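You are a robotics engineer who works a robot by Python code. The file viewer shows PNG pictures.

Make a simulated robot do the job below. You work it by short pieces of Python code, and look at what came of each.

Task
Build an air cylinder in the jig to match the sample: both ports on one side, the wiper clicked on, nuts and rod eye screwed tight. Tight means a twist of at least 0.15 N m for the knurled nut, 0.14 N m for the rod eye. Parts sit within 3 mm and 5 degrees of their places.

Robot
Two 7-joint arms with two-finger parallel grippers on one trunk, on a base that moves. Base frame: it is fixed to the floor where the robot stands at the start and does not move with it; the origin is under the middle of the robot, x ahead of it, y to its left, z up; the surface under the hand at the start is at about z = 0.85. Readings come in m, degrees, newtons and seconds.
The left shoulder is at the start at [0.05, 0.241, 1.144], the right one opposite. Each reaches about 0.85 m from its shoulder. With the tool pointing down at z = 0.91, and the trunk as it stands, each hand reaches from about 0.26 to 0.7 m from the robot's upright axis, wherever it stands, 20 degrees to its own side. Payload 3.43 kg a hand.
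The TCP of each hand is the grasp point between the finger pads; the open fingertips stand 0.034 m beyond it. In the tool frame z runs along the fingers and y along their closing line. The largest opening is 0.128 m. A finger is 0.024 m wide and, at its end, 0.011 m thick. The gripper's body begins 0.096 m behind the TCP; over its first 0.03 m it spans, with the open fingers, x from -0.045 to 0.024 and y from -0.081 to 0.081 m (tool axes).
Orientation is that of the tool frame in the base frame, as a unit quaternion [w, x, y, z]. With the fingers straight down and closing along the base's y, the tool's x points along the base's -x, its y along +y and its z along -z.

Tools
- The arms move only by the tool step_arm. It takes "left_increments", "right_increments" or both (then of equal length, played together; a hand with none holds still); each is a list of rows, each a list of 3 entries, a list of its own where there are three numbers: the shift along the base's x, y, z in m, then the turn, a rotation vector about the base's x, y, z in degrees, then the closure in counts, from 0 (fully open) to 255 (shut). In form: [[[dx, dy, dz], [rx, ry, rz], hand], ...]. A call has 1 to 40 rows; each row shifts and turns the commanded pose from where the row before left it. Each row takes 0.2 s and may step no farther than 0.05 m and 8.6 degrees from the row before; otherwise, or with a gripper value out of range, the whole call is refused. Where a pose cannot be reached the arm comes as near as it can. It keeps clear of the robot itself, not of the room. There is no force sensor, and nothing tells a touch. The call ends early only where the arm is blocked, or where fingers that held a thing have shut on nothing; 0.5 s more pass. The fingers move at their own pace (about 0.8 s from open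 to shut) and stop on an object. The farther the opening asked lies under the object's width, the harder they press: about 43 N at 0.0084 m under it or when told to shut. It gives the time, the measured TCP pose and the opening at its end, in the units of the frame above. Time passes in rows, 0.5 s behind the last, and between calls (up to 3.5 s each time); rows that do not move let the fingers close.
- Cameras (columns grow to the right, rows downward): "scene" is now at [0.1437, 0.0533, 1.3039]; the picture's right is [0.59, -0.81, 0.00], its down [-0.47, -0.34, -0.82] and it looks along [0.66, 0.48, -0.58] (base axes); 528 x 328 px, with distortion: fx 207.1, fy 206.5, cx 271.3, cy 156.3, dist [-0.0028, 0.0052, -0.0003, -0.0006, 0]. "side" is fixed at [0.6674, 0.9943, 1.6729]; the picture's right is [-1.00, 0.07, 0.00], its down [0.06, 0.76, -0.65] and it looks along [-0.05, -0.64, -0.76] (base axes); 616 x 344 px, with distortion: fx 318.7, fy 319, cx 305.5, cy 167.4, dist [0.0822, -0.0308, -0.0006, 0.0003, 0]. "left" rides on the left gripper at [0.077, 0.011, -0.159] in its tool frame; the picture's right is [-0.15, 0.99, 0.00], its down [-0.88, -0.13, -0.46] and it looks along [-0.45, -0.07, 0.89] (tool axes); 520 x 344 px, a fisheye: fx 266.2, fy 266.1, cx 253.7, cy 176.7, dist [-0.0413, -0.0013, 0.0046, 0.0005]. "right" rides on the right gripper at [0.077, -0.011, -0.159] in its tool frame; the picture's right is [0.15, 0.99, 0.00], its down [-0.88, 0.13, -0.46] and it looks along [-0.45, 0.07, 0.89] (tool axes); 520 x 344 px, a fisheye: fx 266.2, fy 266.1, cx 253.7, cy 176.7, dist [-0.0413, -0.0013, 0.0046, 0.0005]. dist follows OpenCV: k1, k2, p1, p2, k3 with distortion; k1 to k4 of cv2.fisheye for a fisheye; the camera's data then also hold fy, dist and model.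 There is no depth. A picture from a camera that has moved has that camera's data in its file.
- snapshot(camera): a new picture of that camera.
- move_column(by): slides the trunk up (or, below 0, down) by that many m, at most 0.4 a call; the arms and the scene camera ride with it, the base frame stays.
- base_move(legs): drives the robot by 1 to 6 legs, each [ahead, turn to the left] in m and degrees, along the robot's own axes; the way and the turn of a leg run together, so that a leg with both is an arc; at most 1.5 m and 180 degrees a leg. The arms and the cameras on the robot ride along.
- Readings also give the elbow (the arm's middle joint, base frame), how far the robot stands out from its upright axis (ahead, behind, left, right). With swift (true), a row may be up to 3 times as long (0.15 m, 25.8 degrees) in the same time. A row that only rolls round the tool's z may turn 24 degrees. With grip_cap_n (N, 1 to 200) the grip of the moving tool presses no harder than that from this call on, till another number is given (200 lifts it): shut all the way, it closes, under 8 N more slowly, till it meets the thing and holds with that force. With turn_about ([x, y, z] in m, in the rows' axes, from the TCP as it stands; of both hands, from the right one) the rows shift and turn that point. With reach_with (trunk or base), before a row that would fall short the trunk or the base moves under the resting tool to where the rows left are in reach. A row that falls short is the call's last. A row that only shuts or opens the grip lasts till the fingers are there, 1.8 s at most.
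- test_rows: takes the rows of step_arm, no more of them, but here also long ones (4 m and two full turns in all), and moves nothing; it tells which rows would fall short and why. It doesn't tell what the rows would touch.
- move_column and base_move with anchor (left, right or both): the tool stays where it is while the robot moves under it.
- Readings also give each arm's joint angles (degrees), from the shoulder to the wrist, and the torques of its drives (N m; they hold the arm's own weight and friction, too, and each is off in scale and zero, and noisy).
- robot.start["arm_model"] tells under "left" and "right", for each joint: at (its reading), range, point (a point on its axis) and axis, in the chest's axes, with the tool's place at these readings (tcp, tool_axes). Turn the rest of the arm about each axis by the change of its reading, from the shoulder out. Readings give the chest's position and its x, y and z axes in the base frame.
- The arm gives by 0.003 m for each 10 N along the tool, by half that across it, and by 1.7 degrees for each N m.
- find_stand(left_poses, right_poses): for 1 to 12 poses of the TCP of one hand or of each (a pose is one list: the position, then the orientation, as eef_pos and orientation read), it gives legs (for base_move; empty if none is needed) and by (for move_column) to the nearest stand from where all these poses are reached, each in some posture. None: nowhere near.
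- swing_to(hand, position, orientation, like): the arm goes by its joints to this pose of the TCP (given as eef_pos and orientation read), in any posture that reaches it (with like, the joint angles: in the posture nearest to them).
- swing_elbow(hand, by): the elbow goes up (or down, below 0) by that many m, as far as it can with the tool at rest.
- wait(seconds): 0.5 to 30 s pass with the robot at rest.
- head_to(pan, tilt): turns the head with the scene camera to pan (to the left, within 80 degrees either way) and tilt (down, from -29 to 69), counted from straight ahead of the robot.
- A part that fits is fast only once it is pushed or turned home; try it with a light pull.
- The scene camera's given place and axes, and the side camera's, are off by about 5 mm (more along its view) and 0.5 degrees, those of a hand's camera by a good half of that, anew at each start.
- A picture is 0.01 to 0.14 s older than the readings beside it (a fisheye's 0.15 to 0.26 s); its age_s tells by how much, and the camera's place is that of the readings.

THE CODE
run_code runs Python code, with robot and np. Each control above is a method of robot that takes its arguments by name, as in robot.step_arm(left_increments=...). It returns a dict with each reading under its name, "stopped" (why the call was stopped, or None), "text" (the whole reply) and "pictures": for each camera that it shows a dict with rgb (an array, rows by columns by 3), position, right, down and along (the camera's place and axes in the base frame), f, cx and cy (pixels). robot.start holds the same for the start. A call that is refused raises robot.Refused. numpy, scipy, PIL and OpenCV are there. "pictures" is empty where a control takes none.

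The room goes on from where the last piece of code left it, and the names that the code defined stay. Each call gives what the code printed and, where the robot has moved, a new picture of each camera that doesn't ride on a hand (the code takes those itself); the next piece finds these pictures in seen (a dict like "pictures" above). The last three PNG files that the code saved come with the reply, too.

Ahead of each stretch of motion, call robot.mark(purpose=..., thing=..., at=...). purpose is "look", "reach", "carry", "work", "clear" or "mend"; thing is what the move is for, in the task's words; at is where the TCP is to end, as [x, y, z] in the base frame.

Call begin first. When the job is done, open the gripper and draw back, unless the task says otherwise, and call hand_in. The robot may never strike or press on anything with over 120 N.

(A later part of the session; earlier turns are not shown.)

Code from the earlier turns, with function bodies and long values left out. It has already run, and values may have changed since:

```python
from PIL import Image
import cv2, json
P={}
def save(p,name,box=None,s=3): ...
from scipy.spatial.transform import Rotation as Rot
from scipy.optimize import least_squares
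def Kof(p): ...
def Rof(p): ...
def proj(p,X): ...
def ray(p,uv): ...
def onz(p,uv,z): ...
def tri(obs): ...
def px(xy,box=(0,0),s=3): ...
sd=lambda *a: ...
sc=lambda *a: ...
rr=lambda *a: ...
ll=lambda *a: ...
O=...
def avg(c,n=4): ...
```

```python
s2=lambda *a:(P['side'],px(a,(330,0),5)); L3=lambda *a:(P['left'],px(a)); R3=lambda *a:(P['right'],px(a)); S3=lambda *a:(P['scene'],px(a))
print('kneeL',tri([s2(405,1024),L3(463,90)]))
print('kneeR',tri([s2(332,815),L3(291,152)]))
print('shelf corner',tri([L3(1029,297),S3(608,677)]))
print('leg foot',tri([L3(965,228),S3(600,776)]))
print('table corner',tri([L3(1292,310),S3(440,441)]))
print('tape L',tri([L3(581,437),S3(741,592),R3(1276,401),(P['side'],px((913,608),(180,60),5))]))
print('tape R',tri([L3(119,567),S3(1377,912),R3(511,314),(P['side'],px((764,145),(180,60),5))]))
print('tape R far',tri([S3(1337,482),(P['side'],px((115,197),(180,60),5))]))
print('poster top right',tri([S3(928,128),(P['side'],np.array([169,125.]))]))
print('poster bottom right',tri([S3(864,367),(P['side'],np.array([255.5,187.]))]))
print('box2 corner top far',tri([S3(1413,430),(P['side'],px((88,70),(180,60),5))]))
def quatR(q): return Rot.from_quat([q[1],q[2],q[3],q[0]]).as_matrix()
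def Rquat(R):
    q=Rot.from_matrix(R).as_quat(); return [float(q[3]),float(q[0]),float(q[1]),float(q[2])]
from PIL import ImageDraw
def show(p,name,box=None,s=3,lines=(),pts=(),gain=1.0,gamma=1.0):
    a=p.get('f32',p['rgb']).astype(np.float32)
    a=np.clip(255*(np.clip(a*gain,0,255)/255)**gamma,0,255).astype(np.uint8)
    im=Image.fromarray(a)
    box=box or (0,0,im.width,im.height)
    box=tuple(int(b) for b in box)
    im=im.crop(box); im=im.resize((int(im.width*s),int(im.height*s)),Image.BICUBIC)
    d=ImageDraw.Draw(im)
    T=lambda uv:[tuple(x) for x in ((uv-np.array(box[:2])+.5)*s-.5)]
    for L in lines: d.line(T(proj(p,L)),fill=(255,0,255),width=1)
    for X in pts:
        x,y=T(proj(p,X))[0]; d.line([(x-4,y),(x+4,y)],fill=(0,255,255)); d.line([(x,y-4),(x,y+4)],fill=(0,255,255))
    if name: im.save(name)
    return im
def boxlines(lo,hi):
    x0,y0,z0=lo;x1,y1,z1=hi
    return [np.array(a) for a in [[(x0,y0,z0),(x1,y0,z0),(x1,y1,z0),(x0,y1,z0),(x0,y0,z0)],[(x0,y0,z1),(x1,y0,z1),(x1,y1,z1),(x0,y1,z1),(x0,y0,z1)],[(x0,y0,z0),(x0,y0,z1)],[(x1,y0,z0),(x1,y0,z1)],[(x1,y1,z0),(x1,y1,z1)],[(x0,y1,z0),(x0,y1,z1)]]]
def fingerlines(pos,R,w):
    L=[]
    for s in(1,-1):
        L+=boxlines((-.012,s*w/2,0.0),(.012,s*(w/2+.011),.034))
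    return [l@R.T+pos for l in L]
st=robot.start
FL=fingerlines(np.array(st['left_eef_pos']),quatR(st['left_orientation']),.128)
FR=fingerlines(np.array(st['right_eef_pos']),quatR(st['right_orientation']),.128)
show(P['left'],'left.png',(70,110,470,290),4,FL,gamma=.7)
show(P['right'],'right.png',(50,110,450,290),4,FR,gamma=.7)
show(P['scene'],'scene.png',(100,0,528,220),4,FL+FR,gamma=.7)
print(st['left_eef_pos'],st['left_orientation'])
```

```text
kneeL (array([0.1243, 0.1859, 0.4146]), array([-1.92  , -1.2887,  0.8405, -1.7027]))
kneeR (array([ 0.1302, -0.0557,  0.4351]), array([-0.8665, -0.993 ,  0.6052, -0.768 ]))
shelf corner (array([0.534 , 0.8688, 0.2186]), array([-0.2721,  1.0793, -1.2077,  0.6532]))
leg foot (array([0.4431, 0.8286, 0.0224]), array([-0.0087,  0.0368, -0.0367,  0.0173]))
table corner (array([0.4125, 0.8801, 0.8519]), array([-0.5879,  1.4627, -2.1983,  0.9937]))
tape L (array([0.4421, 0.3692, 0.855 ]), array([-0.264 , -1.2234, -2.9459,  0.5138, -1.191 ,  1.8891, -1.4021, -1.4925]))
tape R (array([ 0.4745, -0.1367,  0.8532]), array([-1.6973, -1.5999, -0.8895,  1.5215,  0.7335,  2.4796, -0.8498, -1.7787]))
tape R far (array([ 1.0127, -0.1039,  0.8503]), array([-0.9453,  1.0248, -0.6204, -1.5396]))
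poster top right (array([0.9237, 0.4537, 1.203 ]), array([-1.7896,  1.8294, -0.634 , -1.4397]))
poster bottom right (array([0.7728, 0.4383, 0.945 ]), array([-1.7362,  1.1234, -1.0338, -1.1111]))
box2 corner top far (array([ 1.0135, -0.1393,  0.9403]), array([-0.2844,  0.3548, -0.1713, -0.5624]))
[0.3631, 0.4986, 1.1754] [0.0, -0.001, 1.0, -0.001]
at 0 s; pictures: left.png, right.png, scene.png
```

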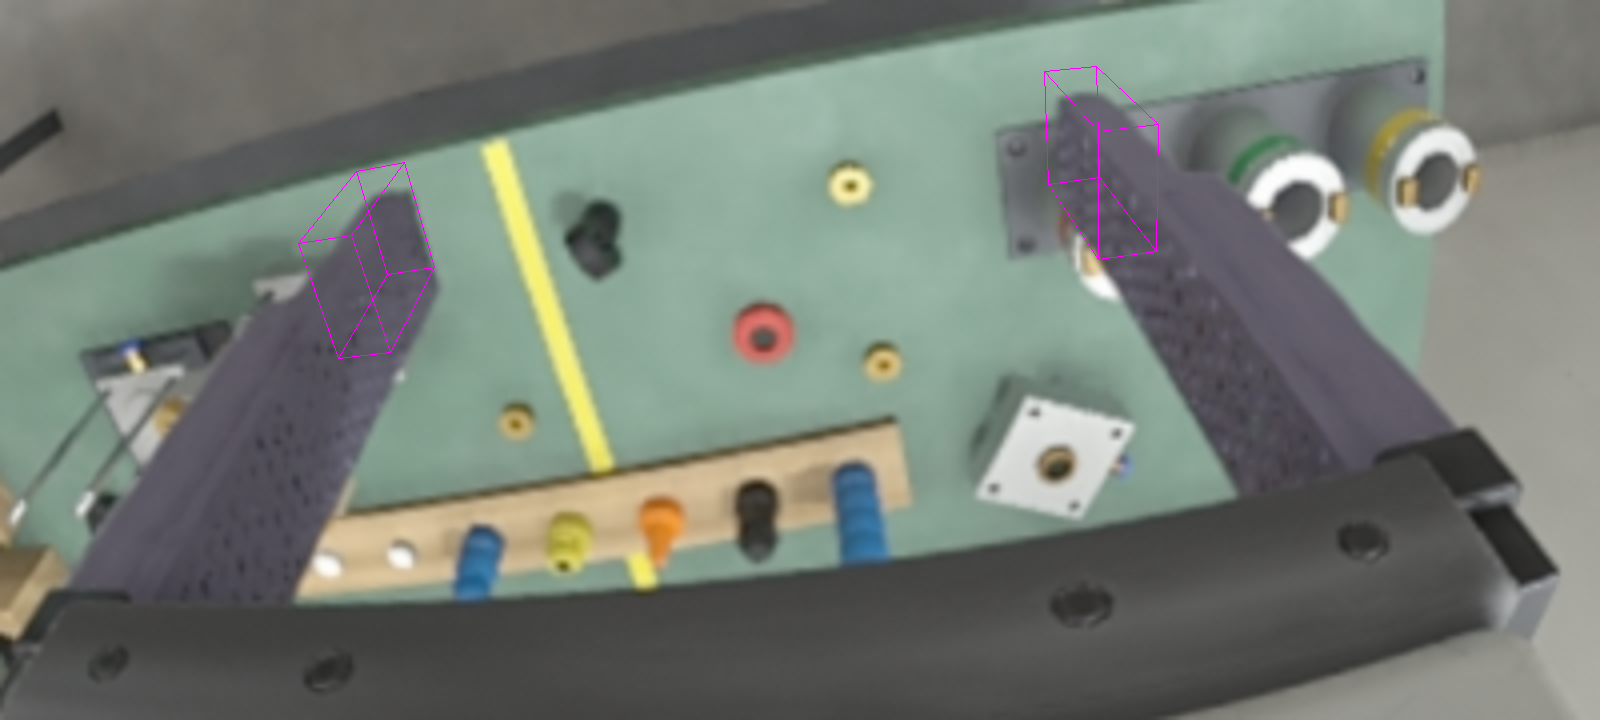

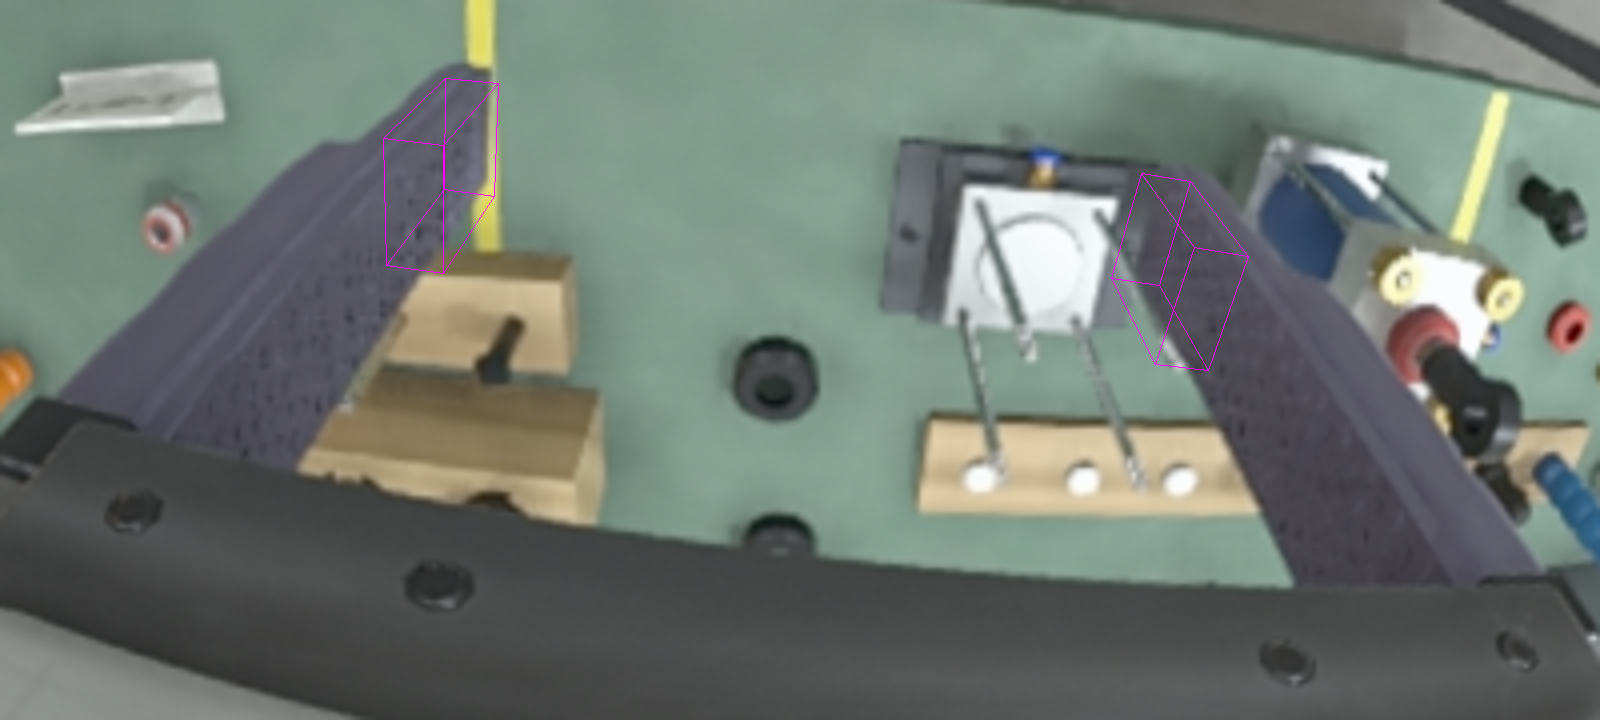

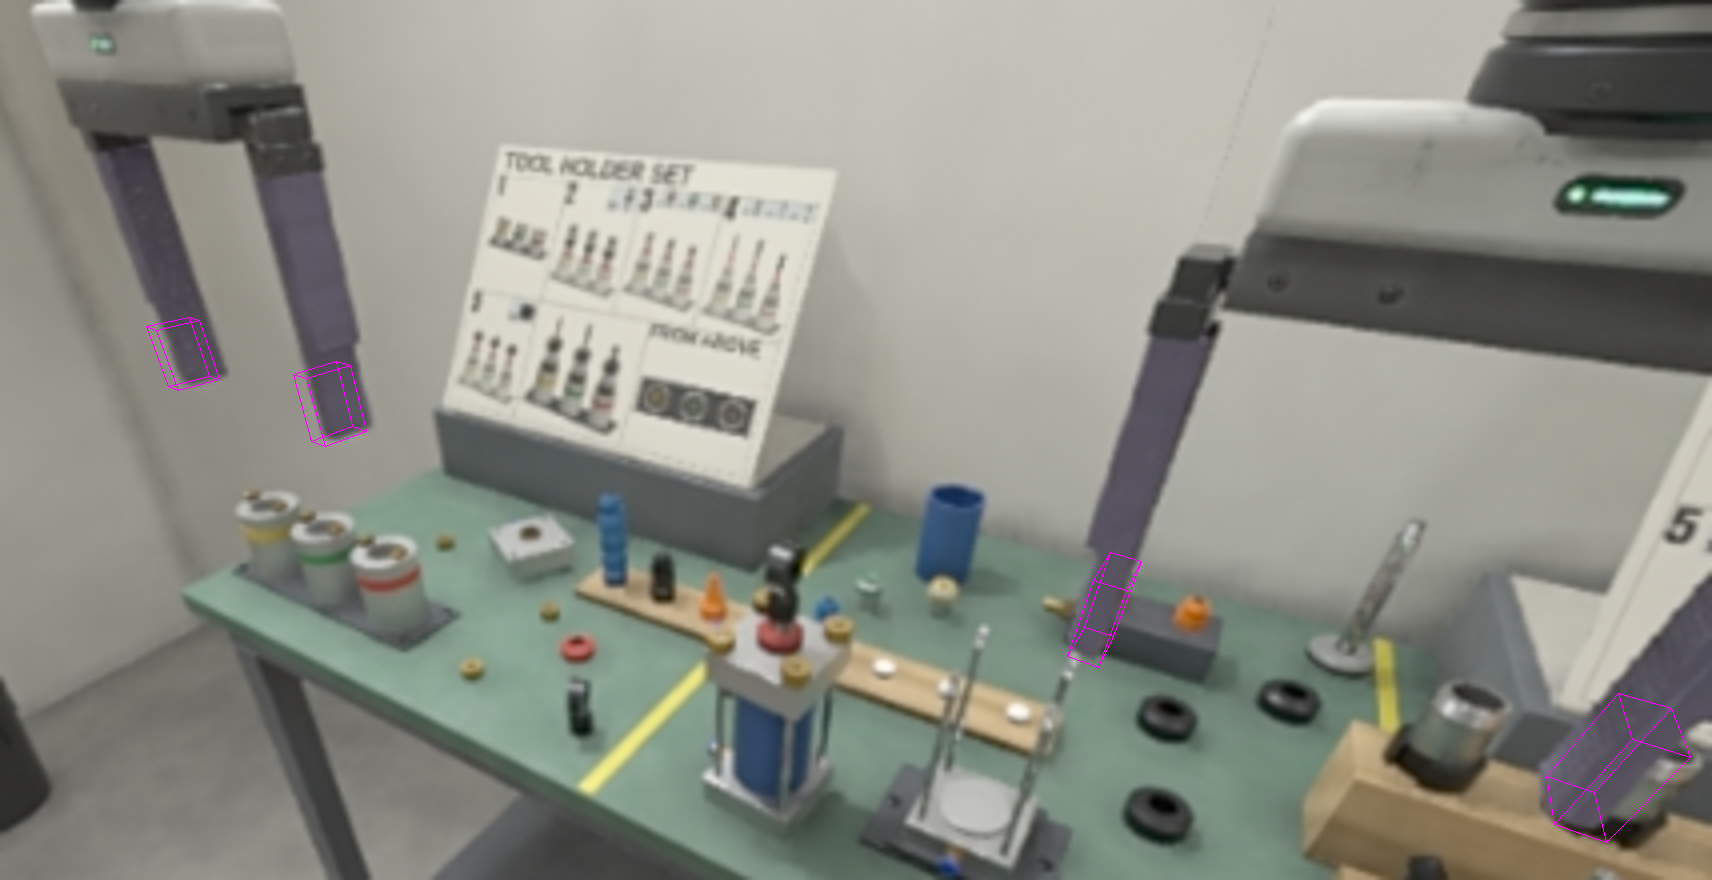

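```python
R0=np.diag([-1.,1,-1])
def Rz(a): return Rot.from_euler('z',a,degrees=True).as_matrix()
def Ry(a): return Rot.from_euler('y',a,degrees=True).as_matrix()
def Rt(yaw=0,tilt=0): return Rz(yaw)@Ry(-tilt)@R0   # tilt>0: fingers point forward
def pose(p,yaw=0,tilt=0): return [float(x) for x in p]+Rquat(Rt(yaw,tilt))
print(Rt(0,15)[:,2])
for tl in(0,10,15):
    r=robot.find_stand(left_poses=[pose((.885,.272,.95),0,tl),pose((.885,.272,1.02),0,tl)],right_poses=[pose((.94,-.069,1.0),0,tl),pose((.94,-.069,1.06),0,tl)])
    print(tl,r['text'])
r=robot.find_stand(left_poses=[pose((.885,.272,.95),0,10),pose((.62,.7355,.89)),pose((.657,.637,.90),-20),pose((.489,.417,.91)),pose((.563,.124,1.12)),pose((.563,.124,.98))],right_poses=[pose((.94,-.069,1.0),0,15),pose((.563,.124,1.17),0,15)])
print(r['text'])
r=robot.find_stand(left_poses=[pose((.62,.7355,.89)),pose((.657,.637,.90),-20),pose((.489,.417,.91)),pose((.563,.124,1.12)),pose((.563,.124,.98))])
print(r['text'])
AM=robot.start['arm_model']
def fk(h,q):
    m=AM[h];R=np.eye(3);t=np.zeros(3);pts=[]
    for i in range(7):
        a=np.array(m['axis'][i]);a/=np.linalg.norm(a);p=np.array(m['point'][i])
        pts.append(R@p+t)
        Ri=Rot.from_rotvec(a*np.radians(q[i]-m['at'][i])).as_matrix()
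        t=R@(p-Ri@p)+t;R=R@Ri
    return R@np.array(m['tcp'])+t,R@np.array(m['tool_axes']).T,pts
for j4 in(2,5,10,20,30,140,144):
    q=list(AM['left']['at']);q[3]=j4
    _,_,pts=fk('left',q);print(j4,np.linalg.norm(pts[5]-pts[1]))
show(P['left'],'left.png',(0,0,260,130),5,gamma=.8)
```

```text
[ 0.2588  0.     -0.9659]
0 legs: None
by: None
10 legs: None
by: None
15 legs: None
by: None
legs: None
by: None
legs: [[0.0, 71.6], [0.2372, 0.0], [0.0, -101.6]]
by: 0.0
2 0.6105233967976323
5 0.6110824523708183
10 0.6110837200420808
20 0.6075996947875856
30 0.5994927237883898
140 0.2463648914863855
144 0.22671030276932952
at 0 s; pictures: scene, side, left.png
```

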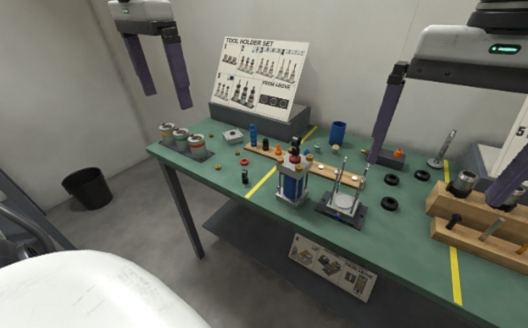

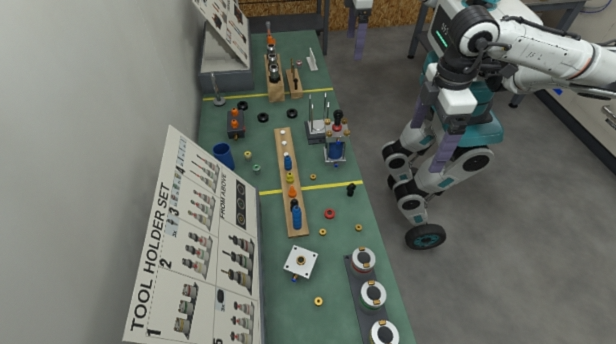

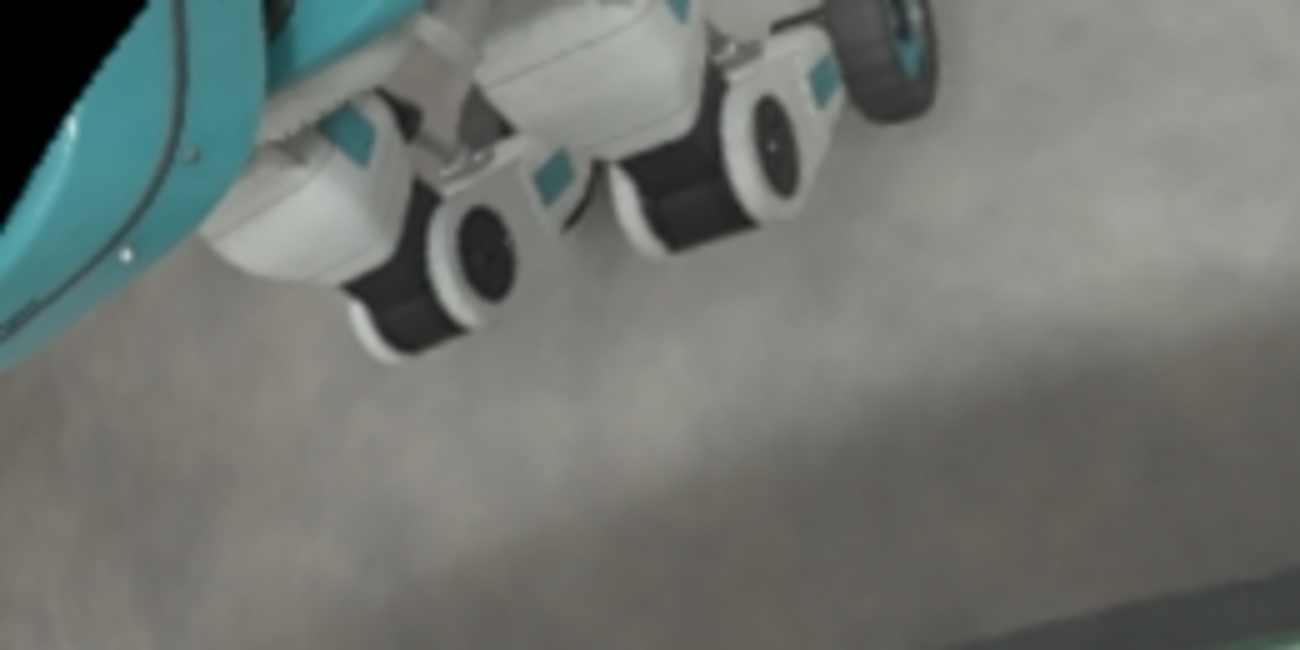

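```python
def endof(legs,x=0,y=0,h=0):
    for a,t in legs:
        if abs(t)<1e-9: x+=a*np.cos(np.radians(h));y+=a*np.sin(np.radians(h))
        else:
            r=a/np.radians(t); x+=r*(np.sin(np.radians(h+t))-np.sin(np.radians(h))); y-=r*(np.cos(np.radians(h+t))-np.cos(np.radians(h))); h+=t
    return np.array([x,y,h])
for nm,kw in [('barrelL0',dict(left_poses=[pose((.885,.272,.95))])),('barrelL15',dict(left_poses=[pose((.885,.272,.95),0,15)])),('barrelR0',dict(right_poses=[pose((.885,.272,.95))])),
  ('pistR0',dict(right_poses=[pose((.94,-.069,1.0))])),('pistR15',dict(right_poses=[pose((.94,-.069,1.0),0,15)])),('pistR30',dict(right_poses=[pose((.94,-.069,1.0),0,30)])),('pistL0',dict(left_poses=[pose((.94,-.069,1.0))])),
  ('both30',dict(left_poses=[pose((.885,.272,.95),0,30)],right_poses=[pose((.94,-.069,1.0),0,30)])),
  ('both45',dict(left_poses=[pose((.885,.272,.95),0,15)],right_poses=[pose((.94,-.069,1.0),0,45)]))]:
    r=robot.find_stand(**kw); print(nm,r['legs'],r['by'],endof(r['legs']) if r['legs'] else None)
for x in(.7,.75,.8,.82,.85,.88):
    r=robot.find_stand(left_poses=[pose((x,.36,.92))],right_poses=[pose((x,-.12,.92))]); print(x,r['legs'],r['by'],endof(r['legs']) if r['legs'] else None)
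print(robot.test_rows(left_increments=[[[.2,-.257,-.265],[0,0,0],0]]+[[[.01,0,0],[0,0,0],0]]*14)['text'])
```

```text
barrelL0 [[0.0, 18.4], [0.2372, 0.0], [0.0, -48.4]] 0.0 [  0.2251   0.0749 -30.    ]
barrelL15 [[0.0, 18.4], [0.2372, 0.0], [0.0, -33.4]] 0.0 [  0.2251   0.0749 -15.    ]
barrelR0 [[0.0, 33.7], [0.2704, 0.0], [0.0, 26.3]] 0.0 [ 0.225  0.15  60.   ]
pistR0 [[0.225, 0.0], [0.0, 60.0]] 0.0 [ 0.225  0.    60.   ]
pistR15 [[0.0, 18.4], [0.2372, 0.0], [0.0, 11.6]] 0.0 [ 0.2251  0.0749 30.    ]
pistR30 [[0.0, 33.7], [0.2704, 0.0], [0.0, -18.7]] 0.0 [ 0.225  0.15  15.   ]
pistL0 [[0.0, -33.7], [0.2704, 0.0], [0.0, -26.3]] 0.0 [  0.225  -0.15  -60.   ]
both30 [[0.0, 18.4], [0.2372, 0.0], [0.0, -18.4]] 0.0 [0.2251 0.0749 0.    ]
both45 [[0.0, 18.4], [0.2372, 0.0], [0.0, -18.4]] 0.0 [0.2251 0.0749 0.    ]
0.7 [[0.225, 0.0]] 0.0 [0.225 0.    0.   ]
0.75 [[0.0, 18.4], [0.2372, 0.0], [0.0, -18.4]] 0.0 [0.2251 0.0749 0.    ]
0.8 [[0.0, 18.4], [0.2372, 0.0], [0.0, -18.4]] 0.0 [0.2251 0.0749 0.    ]
0.82 [[0.0, 18.4], [0.2372, 0.0], [0.0, -18.4]] 0.0 [0.2251 0.0749 0.    ]
0.85 [[0.0, 18.4], [0.2372, 0.0], [0.0, -18.4]] 0.0 [0.2251 0.0749 0.    ]
0.88 None None None
left hand would fall short: row 1, 2, 3, 4, 5, 6, 7, 8, 9, 10, 11, 12, 13, 14, 15 (row 1: joint 1, 2 at its end (1 is at the shoulder); short by 0.02 m and 0.0 degrees; no clear posture reaches the last pose from here; it does with the base 0.1 m ahead and 0.0 to the left; it does with the tool turned by [0.0, -30.0, 0.0] degrees about the base axes; with reach_with the robot looks for a place from which the rows are in reach)
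at 0 s; pictures: scene, side
```

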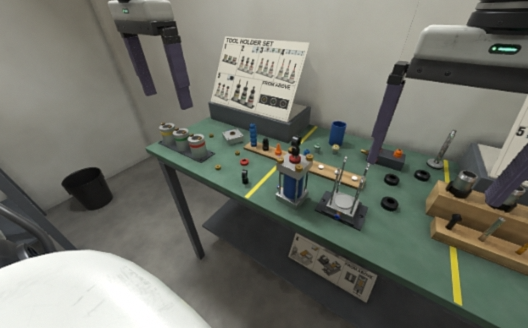

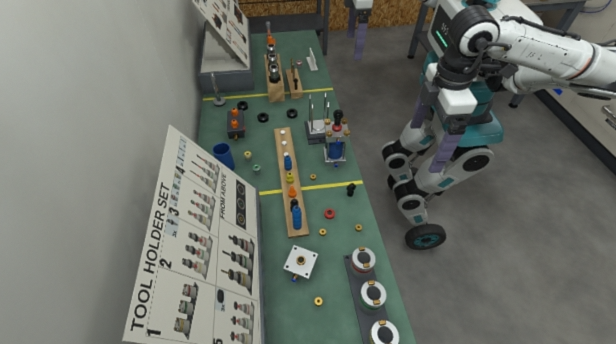

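```python
for uv in [(268,20),(265,100),(240,175),(130,290),(0,370),(210,240),(280,283),(400,362),(660,255)]:
    v=ray(P['left'],px(uv,(0,0),5));o=P['left']['position']
    print(uv,[o+v*(y-o[1])/v[1] for y in(0.12,0,-.12)])
for uv in [(490,180),(480,285),(450,400),(520,560),(570,640),(410,610),(352,690),(262,750),(865,690)]:
    v=ray(P['side'],px(uv,(330,0),5));o=P['side']['position']
    print(uv,[o+v*(y-o[1])/v[1] for y in(0.12,0,-.12)])
# relative tests for stand (0.25,0.09) and (0.17,0.09)
for sx in(.25,.17):
  S=np.array([sx,.09,0])
  for nm,kw in [('barrel',dict(left_poses=[pose(np.array((.885,.272,.955))-S)])),('barrelup',dict(left_poses=[pose(np.array((.885,.272,1.0))-S)])),('pist',dict(right_poses=[pose(np.array((.94,-.069,1.0))-S,4,17)])),('pistjig',dict(right_poses=[pose(np.array((.563,.124,1.17))-S,4,17)])),
    ('barjig',dict(left_poses=[pose(np.array((.563,.124,1.12))-S)])),('eye',dict(left_poses=[pose(np.array((.489,.417,.91))-S)])),('nutD',dict(left_poses=[pose(np.array((.62,.7355,.89))-S)]))]:
    r=robot.find_stand(**kw); print(sx,nm,r['legs'],r['by'])
```

```text
(268, 20) [array([0.0542, 0.12  , 0.875 ]), array([-0.0171,  0.    ,  0.7342]), array([-0.0883, -0.12  ,  0.5933])]
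(265, 100) [array([0.095 , 0.12  , 0.8823]), array([0.0362, 0.    , 0.7437]), array([-0.0226, -0.12  ,  0.6052])]
(240, 175) [array([0.1305, 0.12  , 0.9052]), array([0.0826, 0.    , 0.7736]), array([ 0.0347, -0.12  ,  0.642 ])]
(130, 290) [array([0.1732, 0.12  , 0.9803]), array([0.1384, 0.    , 0.8718]), array([ 0.1036, -0.12  ,  0.7632])]
(0, 370) [array([0.1909, 0.12  , 1.0514]), array([0.1616, 0.    , 0.9646]), array([ 0.1322, -0.12  ,  0.8779])]
(210, 240) [array([0.1581, 0.12  , 0.9299]), array([0.1187, 0.    , 0.8058]), array([ 0.0792, -0.12  ,  0.6818])]
(280, 283) [array([0.1816, 0.12  , 0.8893]), array([0.1494, 0.    , 0.7529]), array([ 0.1172, -0.12  ,  0.6164])]
(400, 362) [array([0.2295, 0.12  , 0.8123]), array([0.2119, 0.    , 0.6523]), array([ 0.1944, -0.12  ,  0.4922])]
(660, 255) [array([0.1911, 0.12  , 0.4993]), array([0.1618, 0.    , 0.2433]), array([ 0.1325, -0.12  , -0.0128])]
(490, 180) [array([0.2491, 0.12  , 1.1976]), array([ 0.1917, -0.    ,  1.1324]), array([ 0.1343, -0.12  ,  1.0672])]
(480, 285) [array([0.2347, 0.12  , 1.131 ]), array([0.1753, 0.    , 1.0567]), array([ 0.1159, -0.12  ,  0.9823])]
(450, 400) [array([0.2296, 0.12  , 1.0493]), array([0.1696, 0.    , 0.9637]), array([ 0.1095, -0.12  ,  0.8782])]
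(520, 560) [array([0.1392, 0.12  , 0.9094]), array([0.0667, 0.    , 0.8046]), array([-0.0057, -0.12  ,  0.6998])]
(570, 640) [array([0.075 , 0.12  , 0.8268]), array([-0.0063,  0.    ,  0.7106]), array([-0.0876, -0.12  ,  0.5945])]
(410, 610) [array([0.2078, 0.12  , 0.8669]), array([0.1447, 0.    , 0.7562]), array([ 0.0816, -0.12  ,  0.6456])]
(352, 690) [array([0.2323, 0.12  , 0.7859]), array([0.1726, 0.    , 0.6642]), array([ 0.1129, -0.12  ,  0.5424])]
(262, 750) [array([0.2913, 0.12  , 0.7224]), array([0.2397, 0.    , 0.5919]), array([ 0.1881, -0.12  ,  0.4614])]
(865, 690) [array([-0.184,  0.12 ,  0.753]), array([-0.3008,  0.    ,  0.6268]), array([-0.4177, -0.12  ,  0.5005])]
0.25 barrel [[0.15, 0.0]] 0.0
0.25 barrelup [[0.15, 0.0]] 0.0
0.25 pist [[0.15, 0.0]] 0.0
0.25 pistjig [] 0.0
0.25 barjig [] 0.0
0.25 eye [] -0.1
0.25 nutD [[0.075, 0.0]] 0.0
0.17 barrel [[0.225, 0.0]] 0.0
0.17 barrelup [[0.225, 0.0]] 0.0
0.17 pist [[0.225, 0.0]] 0.0
0.17 pistjig [] 0.0
0.17 barjig [[0.075, 0.0]] 0.0
0.17 eye [] 0.0
0.17 nutD [[0.0, 45.0], [0.1061, 0.0], [0.0, -45.0]] 0.0
at 0 s; pictures: scene, side
```

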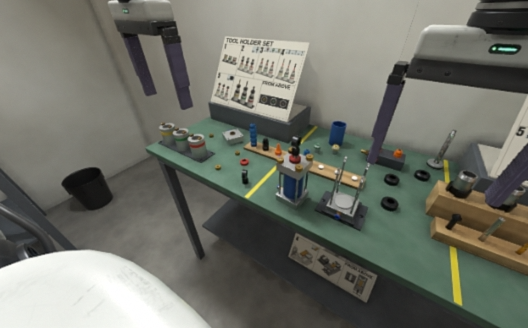

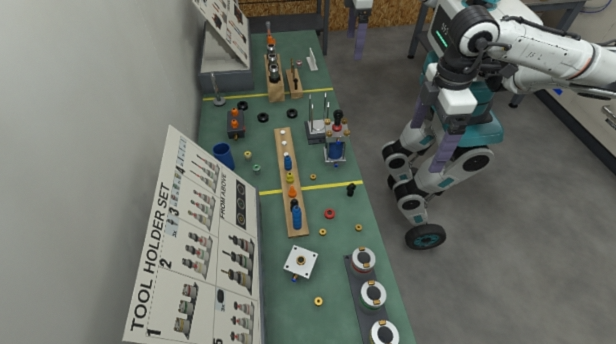

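```python
p0=np.array(st['right_eef_pos'])
def T1(d,rv=(0,0,0)): return [[float(x) for x in d],[float(x) for x in rv],0]
print(robot.test_rows(right_increments=[T1(np.array([.58,-.182,.955])-p0)]+[T1((.01,0,0))]*10)['text'])
print(robot.test_rows(right_increments=[T1(np.array([.64,-.159,1.0])-p0,(0,-15,0))]+[T1((.01,0,0))]*10)['text'])
print(robot.test_rows(right_increments=[T1(np.array([.42,.034,1.17])-p0,(0,-15,0))]+[T1((-.01,0,0))]*14)['text'])
print(robot.test_rows(right_increments=[T1(np.array([.313,.034,1.17])-p0,(0,-15,0)),T1((0,0,-.15))])['text'])
print(robot.test_rows(right_increments=[T1(np.array([.313,-.034,1.12])-p0),T1((0,0,-.15)),T1((0,0,.15)),T1((-.074,-.293,0)),T1((0,0,-.21))])['text'])
print(robot.test_rows(right_increments=[T1(np.array([.39,-.034,1.12])-p0),T1((0,0,-.15)),T1((0,0,.15)),T1((-.074,-.293,0)),T1((0,0,-.21))])['text'])
print(robot.test_rows(right_increments=[T1(np.array([.285,-.005,1.03])-p0)]+[T1((0,0,0),(0,0,-45))]*2+[T1((0,0,0),(0,0,45))]*7)['text'])
```

```text
right hand would fall short: row 9, 10, 11 (row 9: the arm is stretched; short by 0.004 m and 0.0 degrees; no clear posture reaches the last pose from here; it does with the base 0.1 m ahead and 0.0 to the left; it does with the tool turned by [21.0, -21.0, 0.0] degrees about the base axes; with reach_with the robot looks for a place from which the rows are in reach)
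right hand would fall short: row 9, 10, 11 (row 9: the arm is stretched; short by 0.009 m and 0.0 degrees; no clear posture reaches the last pose from here; it does with the base 0.1 m ahead and 0.0 to the left; it does with the tool turned by [20.0, -21.0, 5.0] degrees about the base axes; with reach_with the robot looks for a place from which the rows are in reach)
right hand would fall short: row 14, 15 (row 14: the arm would meet the robot's body; short by 0.013 m and 0.0 degrees; the last pose is in reach with the trunk moved by 0.05 m; with reach_with the robot looks for a place from which the rows are in reach)
every row is in reach
right hand would fall short: row 5 (row 5: joint 4 at its end (1 is at the shoulder); short by 0.086 m and 0.0 degrees; the last pose is in reach with the trunk moved by -0.1 m; with reach_with the robot looks for a place from which the rows are in reach)
every row is in reach
every row is in reach
at 0 s; pictures: scene, side
```

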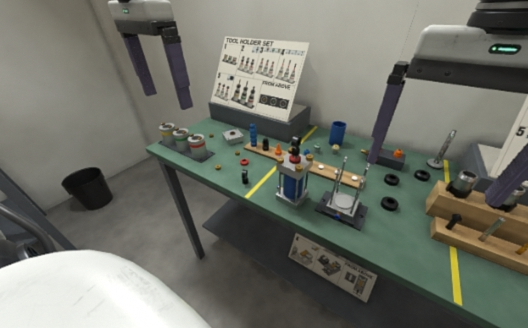

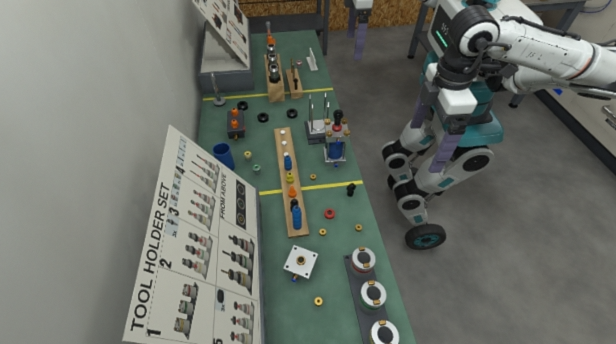

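```python
def ik(h,p,R,q0,w=1e-4):
    lo,hi=np.array(AM[h]['range']).T
    def f(q):
        pp,RR,_=fk(h,q)
        return np.r_[pp-p,0.3*Rot.from_matrix(RR@R.T).as_rotvec(),w*np.radians(q-np.array(q0))*10]
    r=least_squares(f,np.clip(q0,lo+1,hi-1),bounds=(lo,hi)); return r.x,np.linalg.norm(r.fun[:6])
ch=np.array([0,0,1.1442])
q1,e=ik('left',np.array([.50,.24,1.165])-ch,R0,[115,30,-70,70,110,-105,30]);print(q1,e)
q0=np.array(AM['left']['at'])
for s in np.linspace(0,1,11):
    p,R,pts=fk('left',q0+(q1-q0)*s);print(round(s,1),p+ch,R[:,2],pts[3]+ch)
```

```text
[ 117.8509   34.9771  -86.7673   71.6047  106.8583 -114.9485   41.0357] 1.793727190262469e-06
0.0 [0.3636 0.4994 1.1762] [ 0.0007  0.     -1.    ] [0.0788 0.4988 1.3153]
0.1 [0.3383 0.536  1.1493] [ 0.0495 -0.1338 -0.9898] [0.0499 0.5235 1.2737]
0.2 [0.3295 0.549  1.1109] [ 0.0833 -0.2727 -0.9585] [0.0401 0.5407 1.226 ]
0.3 [0.3395 0.5394 1.0723] [ 0.0912 -0.4002 -0.9119] [0.0501 0.5497 1.1797]
0.4 [0.3647 0.5103 1.0432] [ 0.0673 -0.4996 -0.8637] [0.0779 0.5505 1.1423]
0.5 [0.3984 0.467  1.0297] [ 0.0155 -0.5557 -0.8313] [0.1188 0.5431 1.1197]
0.6 [0.4328 0.4153 1.0333] [-0.0488 -0.5573 -0.8289] [0.1664 0.5277 1.1157]
0.7 [0.4619 0.3617 1.0519] [-0.1024 -0.4985 -0.8608] [0.2132 0.5051 1.1314]
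0.8 [0.4828 0.3119 1.0819] [-0.1207 -0.3801 -0.917 ] [0.2522 0.476  1.1653]
0.9 [0.4952 0.2704 1.12  ] [-0.0871 -0.2094 -0.9739] [0.2771 0.4415 1.2132]
1.0 [0.5   0.24  1.165] [ 0. -0. -1.] [0.2841 0.4026 1.2692]
at 0 s; pictures: none, as the robot has not moved
```

```python
LOG=[]; ST=dict(robot.start); PICS={'left':[],'right':[],'scene':[],'side':[]}; STAND=0
def upd(r):
    global ST
    ST={k:v for k,v in r.items() if k!='pictures'}; LOG.append(ST)
    if r['stopped']: print('STOPPED',r['stopped'])
    return r
def pic(c,n=4):
    p=avg(c,n); p['rd']=dict(ST); p['stand']=STAND; p['i']=len(PICS[c]); PICS[c].append(p); return p
for c in P: P[c]['rd']=dict(ST);P[c]['stand']=0;P[c]['i']=0;PICS[c].append(P[c])
def rel(p):
    h=p['cam'];R=quatR(p['rd'][h+'_orientation']);t=np.array(p['rd'][h+'_eef_pos'])
    return R.T@(p['position']-t),Rot.from_matrix(R.T@Rof(p)).as_rotvec(degrees=True)
robot.mark(purpose='reach',thing='barrel',at=[0.885,0.272,0.955])
try:
    r=upd(robot.swing_to(hand='left',position=[.50,.32,1.18],orientation=Rquat(Rt(3.6)),like=[125,38,-72,68,105,-106,25]))
    print(r['text'])
except robot.Refused as e: print('refused',e)
p=pic('left');show(p,'left.png')
for q in PICS['left']: print(rel(q))
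p=pic('right')
for q in PICS['right']: print(rel(q),q['position'])
```

```text
t: 4.8
left_eef_pos: [0.5001, 0.3189, 1.1791]
left_orientation: [0.0, -0.028, 1.0, 0.0]
left_gripper_width: 0.1279
left_joint angles: [124.6, 41.1, -96.2, 66.7, 108.1, -115.3, 31.6]
left_joint torques: [12.21, -3.04, 5.1, -2.26, 0.05, -0.13, -0.07]
left_elbow: [0.2538, 0.4313, 1.2828]
right_eef_pos: [0.44, 0.0077, 1.1496]
right_orientation: [0.001, 0.0, 1.0, 0.001]
right_gripper_width: 0.1281
right_joint angles: [113.1, 5.2, -76.5, 70.5, 107.8, -111.3, 71.5]
right_joint torques: [13.74, 2.28, 7.1, -1.52, 0.36, 0.04, -0.07]
right_elbow: [0.3355, -0.2535, 1.2693]
trunk travel left (down, up): [-0.315, 0.086]
robot x, y, heading: [0.0001, -0.0, 0.0]
stands out: [0.546, 0.28, 0.492, 0.316]
chest position: [-0.0017, 0.0001, 1.1445]
chest axes: [[1.0, 0.0, 0.0], [0.0, 1.0, -0.0001], [0.0, 0.0001, 1.0]]
head pan, tilt: [35.9, 35.1]
(array([ 0.0764,  0.0126, -0.159 ]), array([-20.179 , -23.1757,  96.4423]))
(array([ 0.078 ,  0.012 , -0.1605]), array([-20.1121, -23.1081,  96.2098]))
(array([ 0.0778, -0.0117, -0.1573]), array([-22.2658, -19.1945,  79.9598])) [ 0.3619 -0.0044  1.3067]
(array([ 0.0778, -0.0118, -0.1572]), array([-22.2605, -19.1934,  79.954 ])) [ 0.3619 -0.0044  1.3066]
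at 5 s; pictures: scene, side, left.png
```

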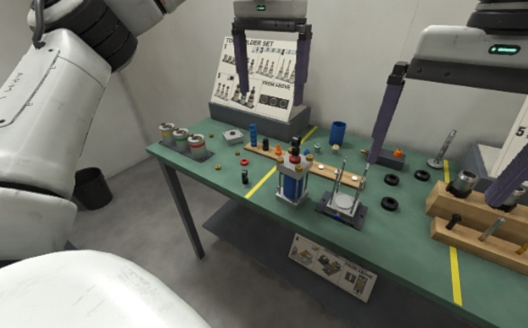

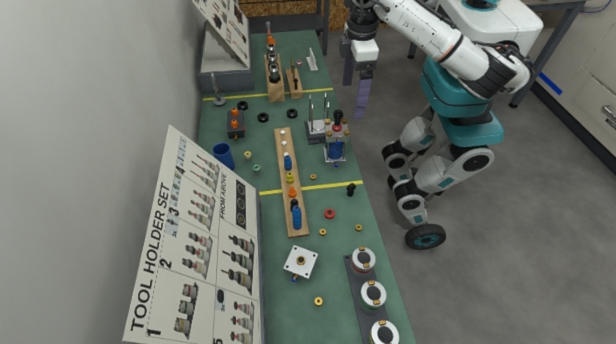

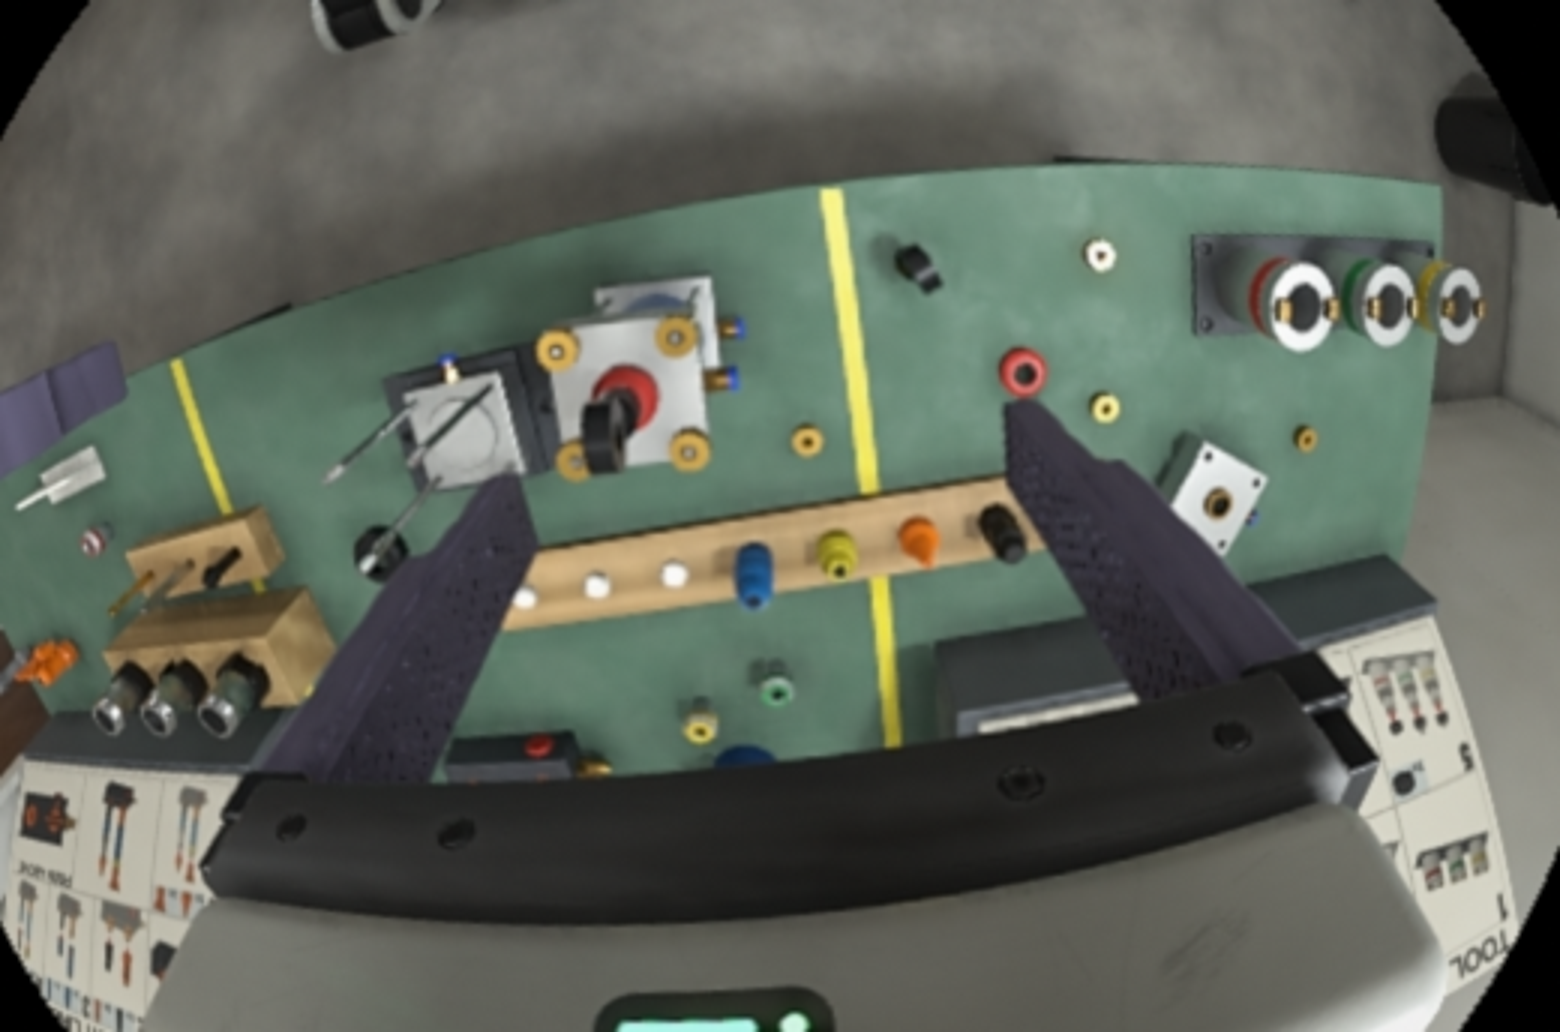

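```python
f=lambda v:endof([[.06,v[0]],[v[1],0],[.06,-v[0]]])[:2]-[.25,.10]
v=least_squares(f,[28,.16]).x;legs=[[.06,float(v[0])],[float(v[1]),0],[.06,-float(v[0])]];print(legs)
pic('scene');pic('side')
robot.mark(purpose='reach',thing='barrel and piston',at=[0.885,0.272,0.955])
r=upd(robot.base_move(legs=legs));print(r['text'])
STAND=1
r=upd(robot.head_to(pan=5,tilt=48))
for c in('left','right','scene'):
    p=pic(c);show(p,c+'.png')
pic('side')
for q in PICS['left']+PICS['right']: print(rel(q))
```

```text
[[0.06, 27.910346764594532], [0.15241909053004338, 0], [0.06, -27.910346764594532]]
t: 9.3
left_eef_pos: [0.747, 0.4212, 1.1813]
left_orientation: [0.0, -0.03, 1.0, 0.0]
left_gripper_width: 0.1279
left_joint angles: [124.5, 41.3, -96.0, 66.9, 108.0, -115.3, 31.6]
left_joint torques: [12.64, -3.55, 4.8, -2.06, 0.03, -0.06, -0.01]
left_elbow: [0.5045, 0.531, 1.2815]
right_eef_pos: [0.6878, 0.1087, 1.1494]
right_orientation: [0.001, 0.0, 1.0, 0.001]
right_gripper_width: 0.1281
right_joint angles: [113.1, 5.2, -76.5, 70.5, 107.8, -111.4, 71.5]
right_joint torques: [14.37, 1.98, 6.96, -0.87, 0.45, 0.12, -0.05]
right_elbow: [0.5822, -0.1484, 1.2682]
trunk travel left (down, up): [-0.315, 0.086]
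robot x, y, heading: [0.2502, 0.0997, 0.1]
stands out: [0.546, 0.28, 0.492, 0.317]
chest position: [0.2473, 0.1001, 1.1442]
chest axes: [[1.0, 0.0005, 0.0], [-0.0005, 1.0, 0.0002], [0.0, -0.0002, 1.0]]
head pan, tilt: [35.9, 35.1]
(array([ 0.0764,  0.0126, -0.159 ]), array([-20.179 , -23.1757,  96.4423]))
(array([ 0.078 ,  0.012 , -0.1605]), array([-20.1121, -23.1081,  96.2098]))
(array([ 0.0771,  0.0113, -0.1575]), array([-19.918 , -23.1965,  96.3422]))
(array([ 0.0778, -0.0117, -0.1573]), array([-22.2658, -19.1945,  79.9598]))
(array([ 0.0778, -0.0118, -0.1572]), array([-22.2605, -19.1934,  79.954 ]))
(array([ 0.079 , -0.0126, -0.158 ]), array([-22.2487, -19.2053,  79.9904]))
at 11 s; pictures: scene, side, left.png, right.png, scene.png
```

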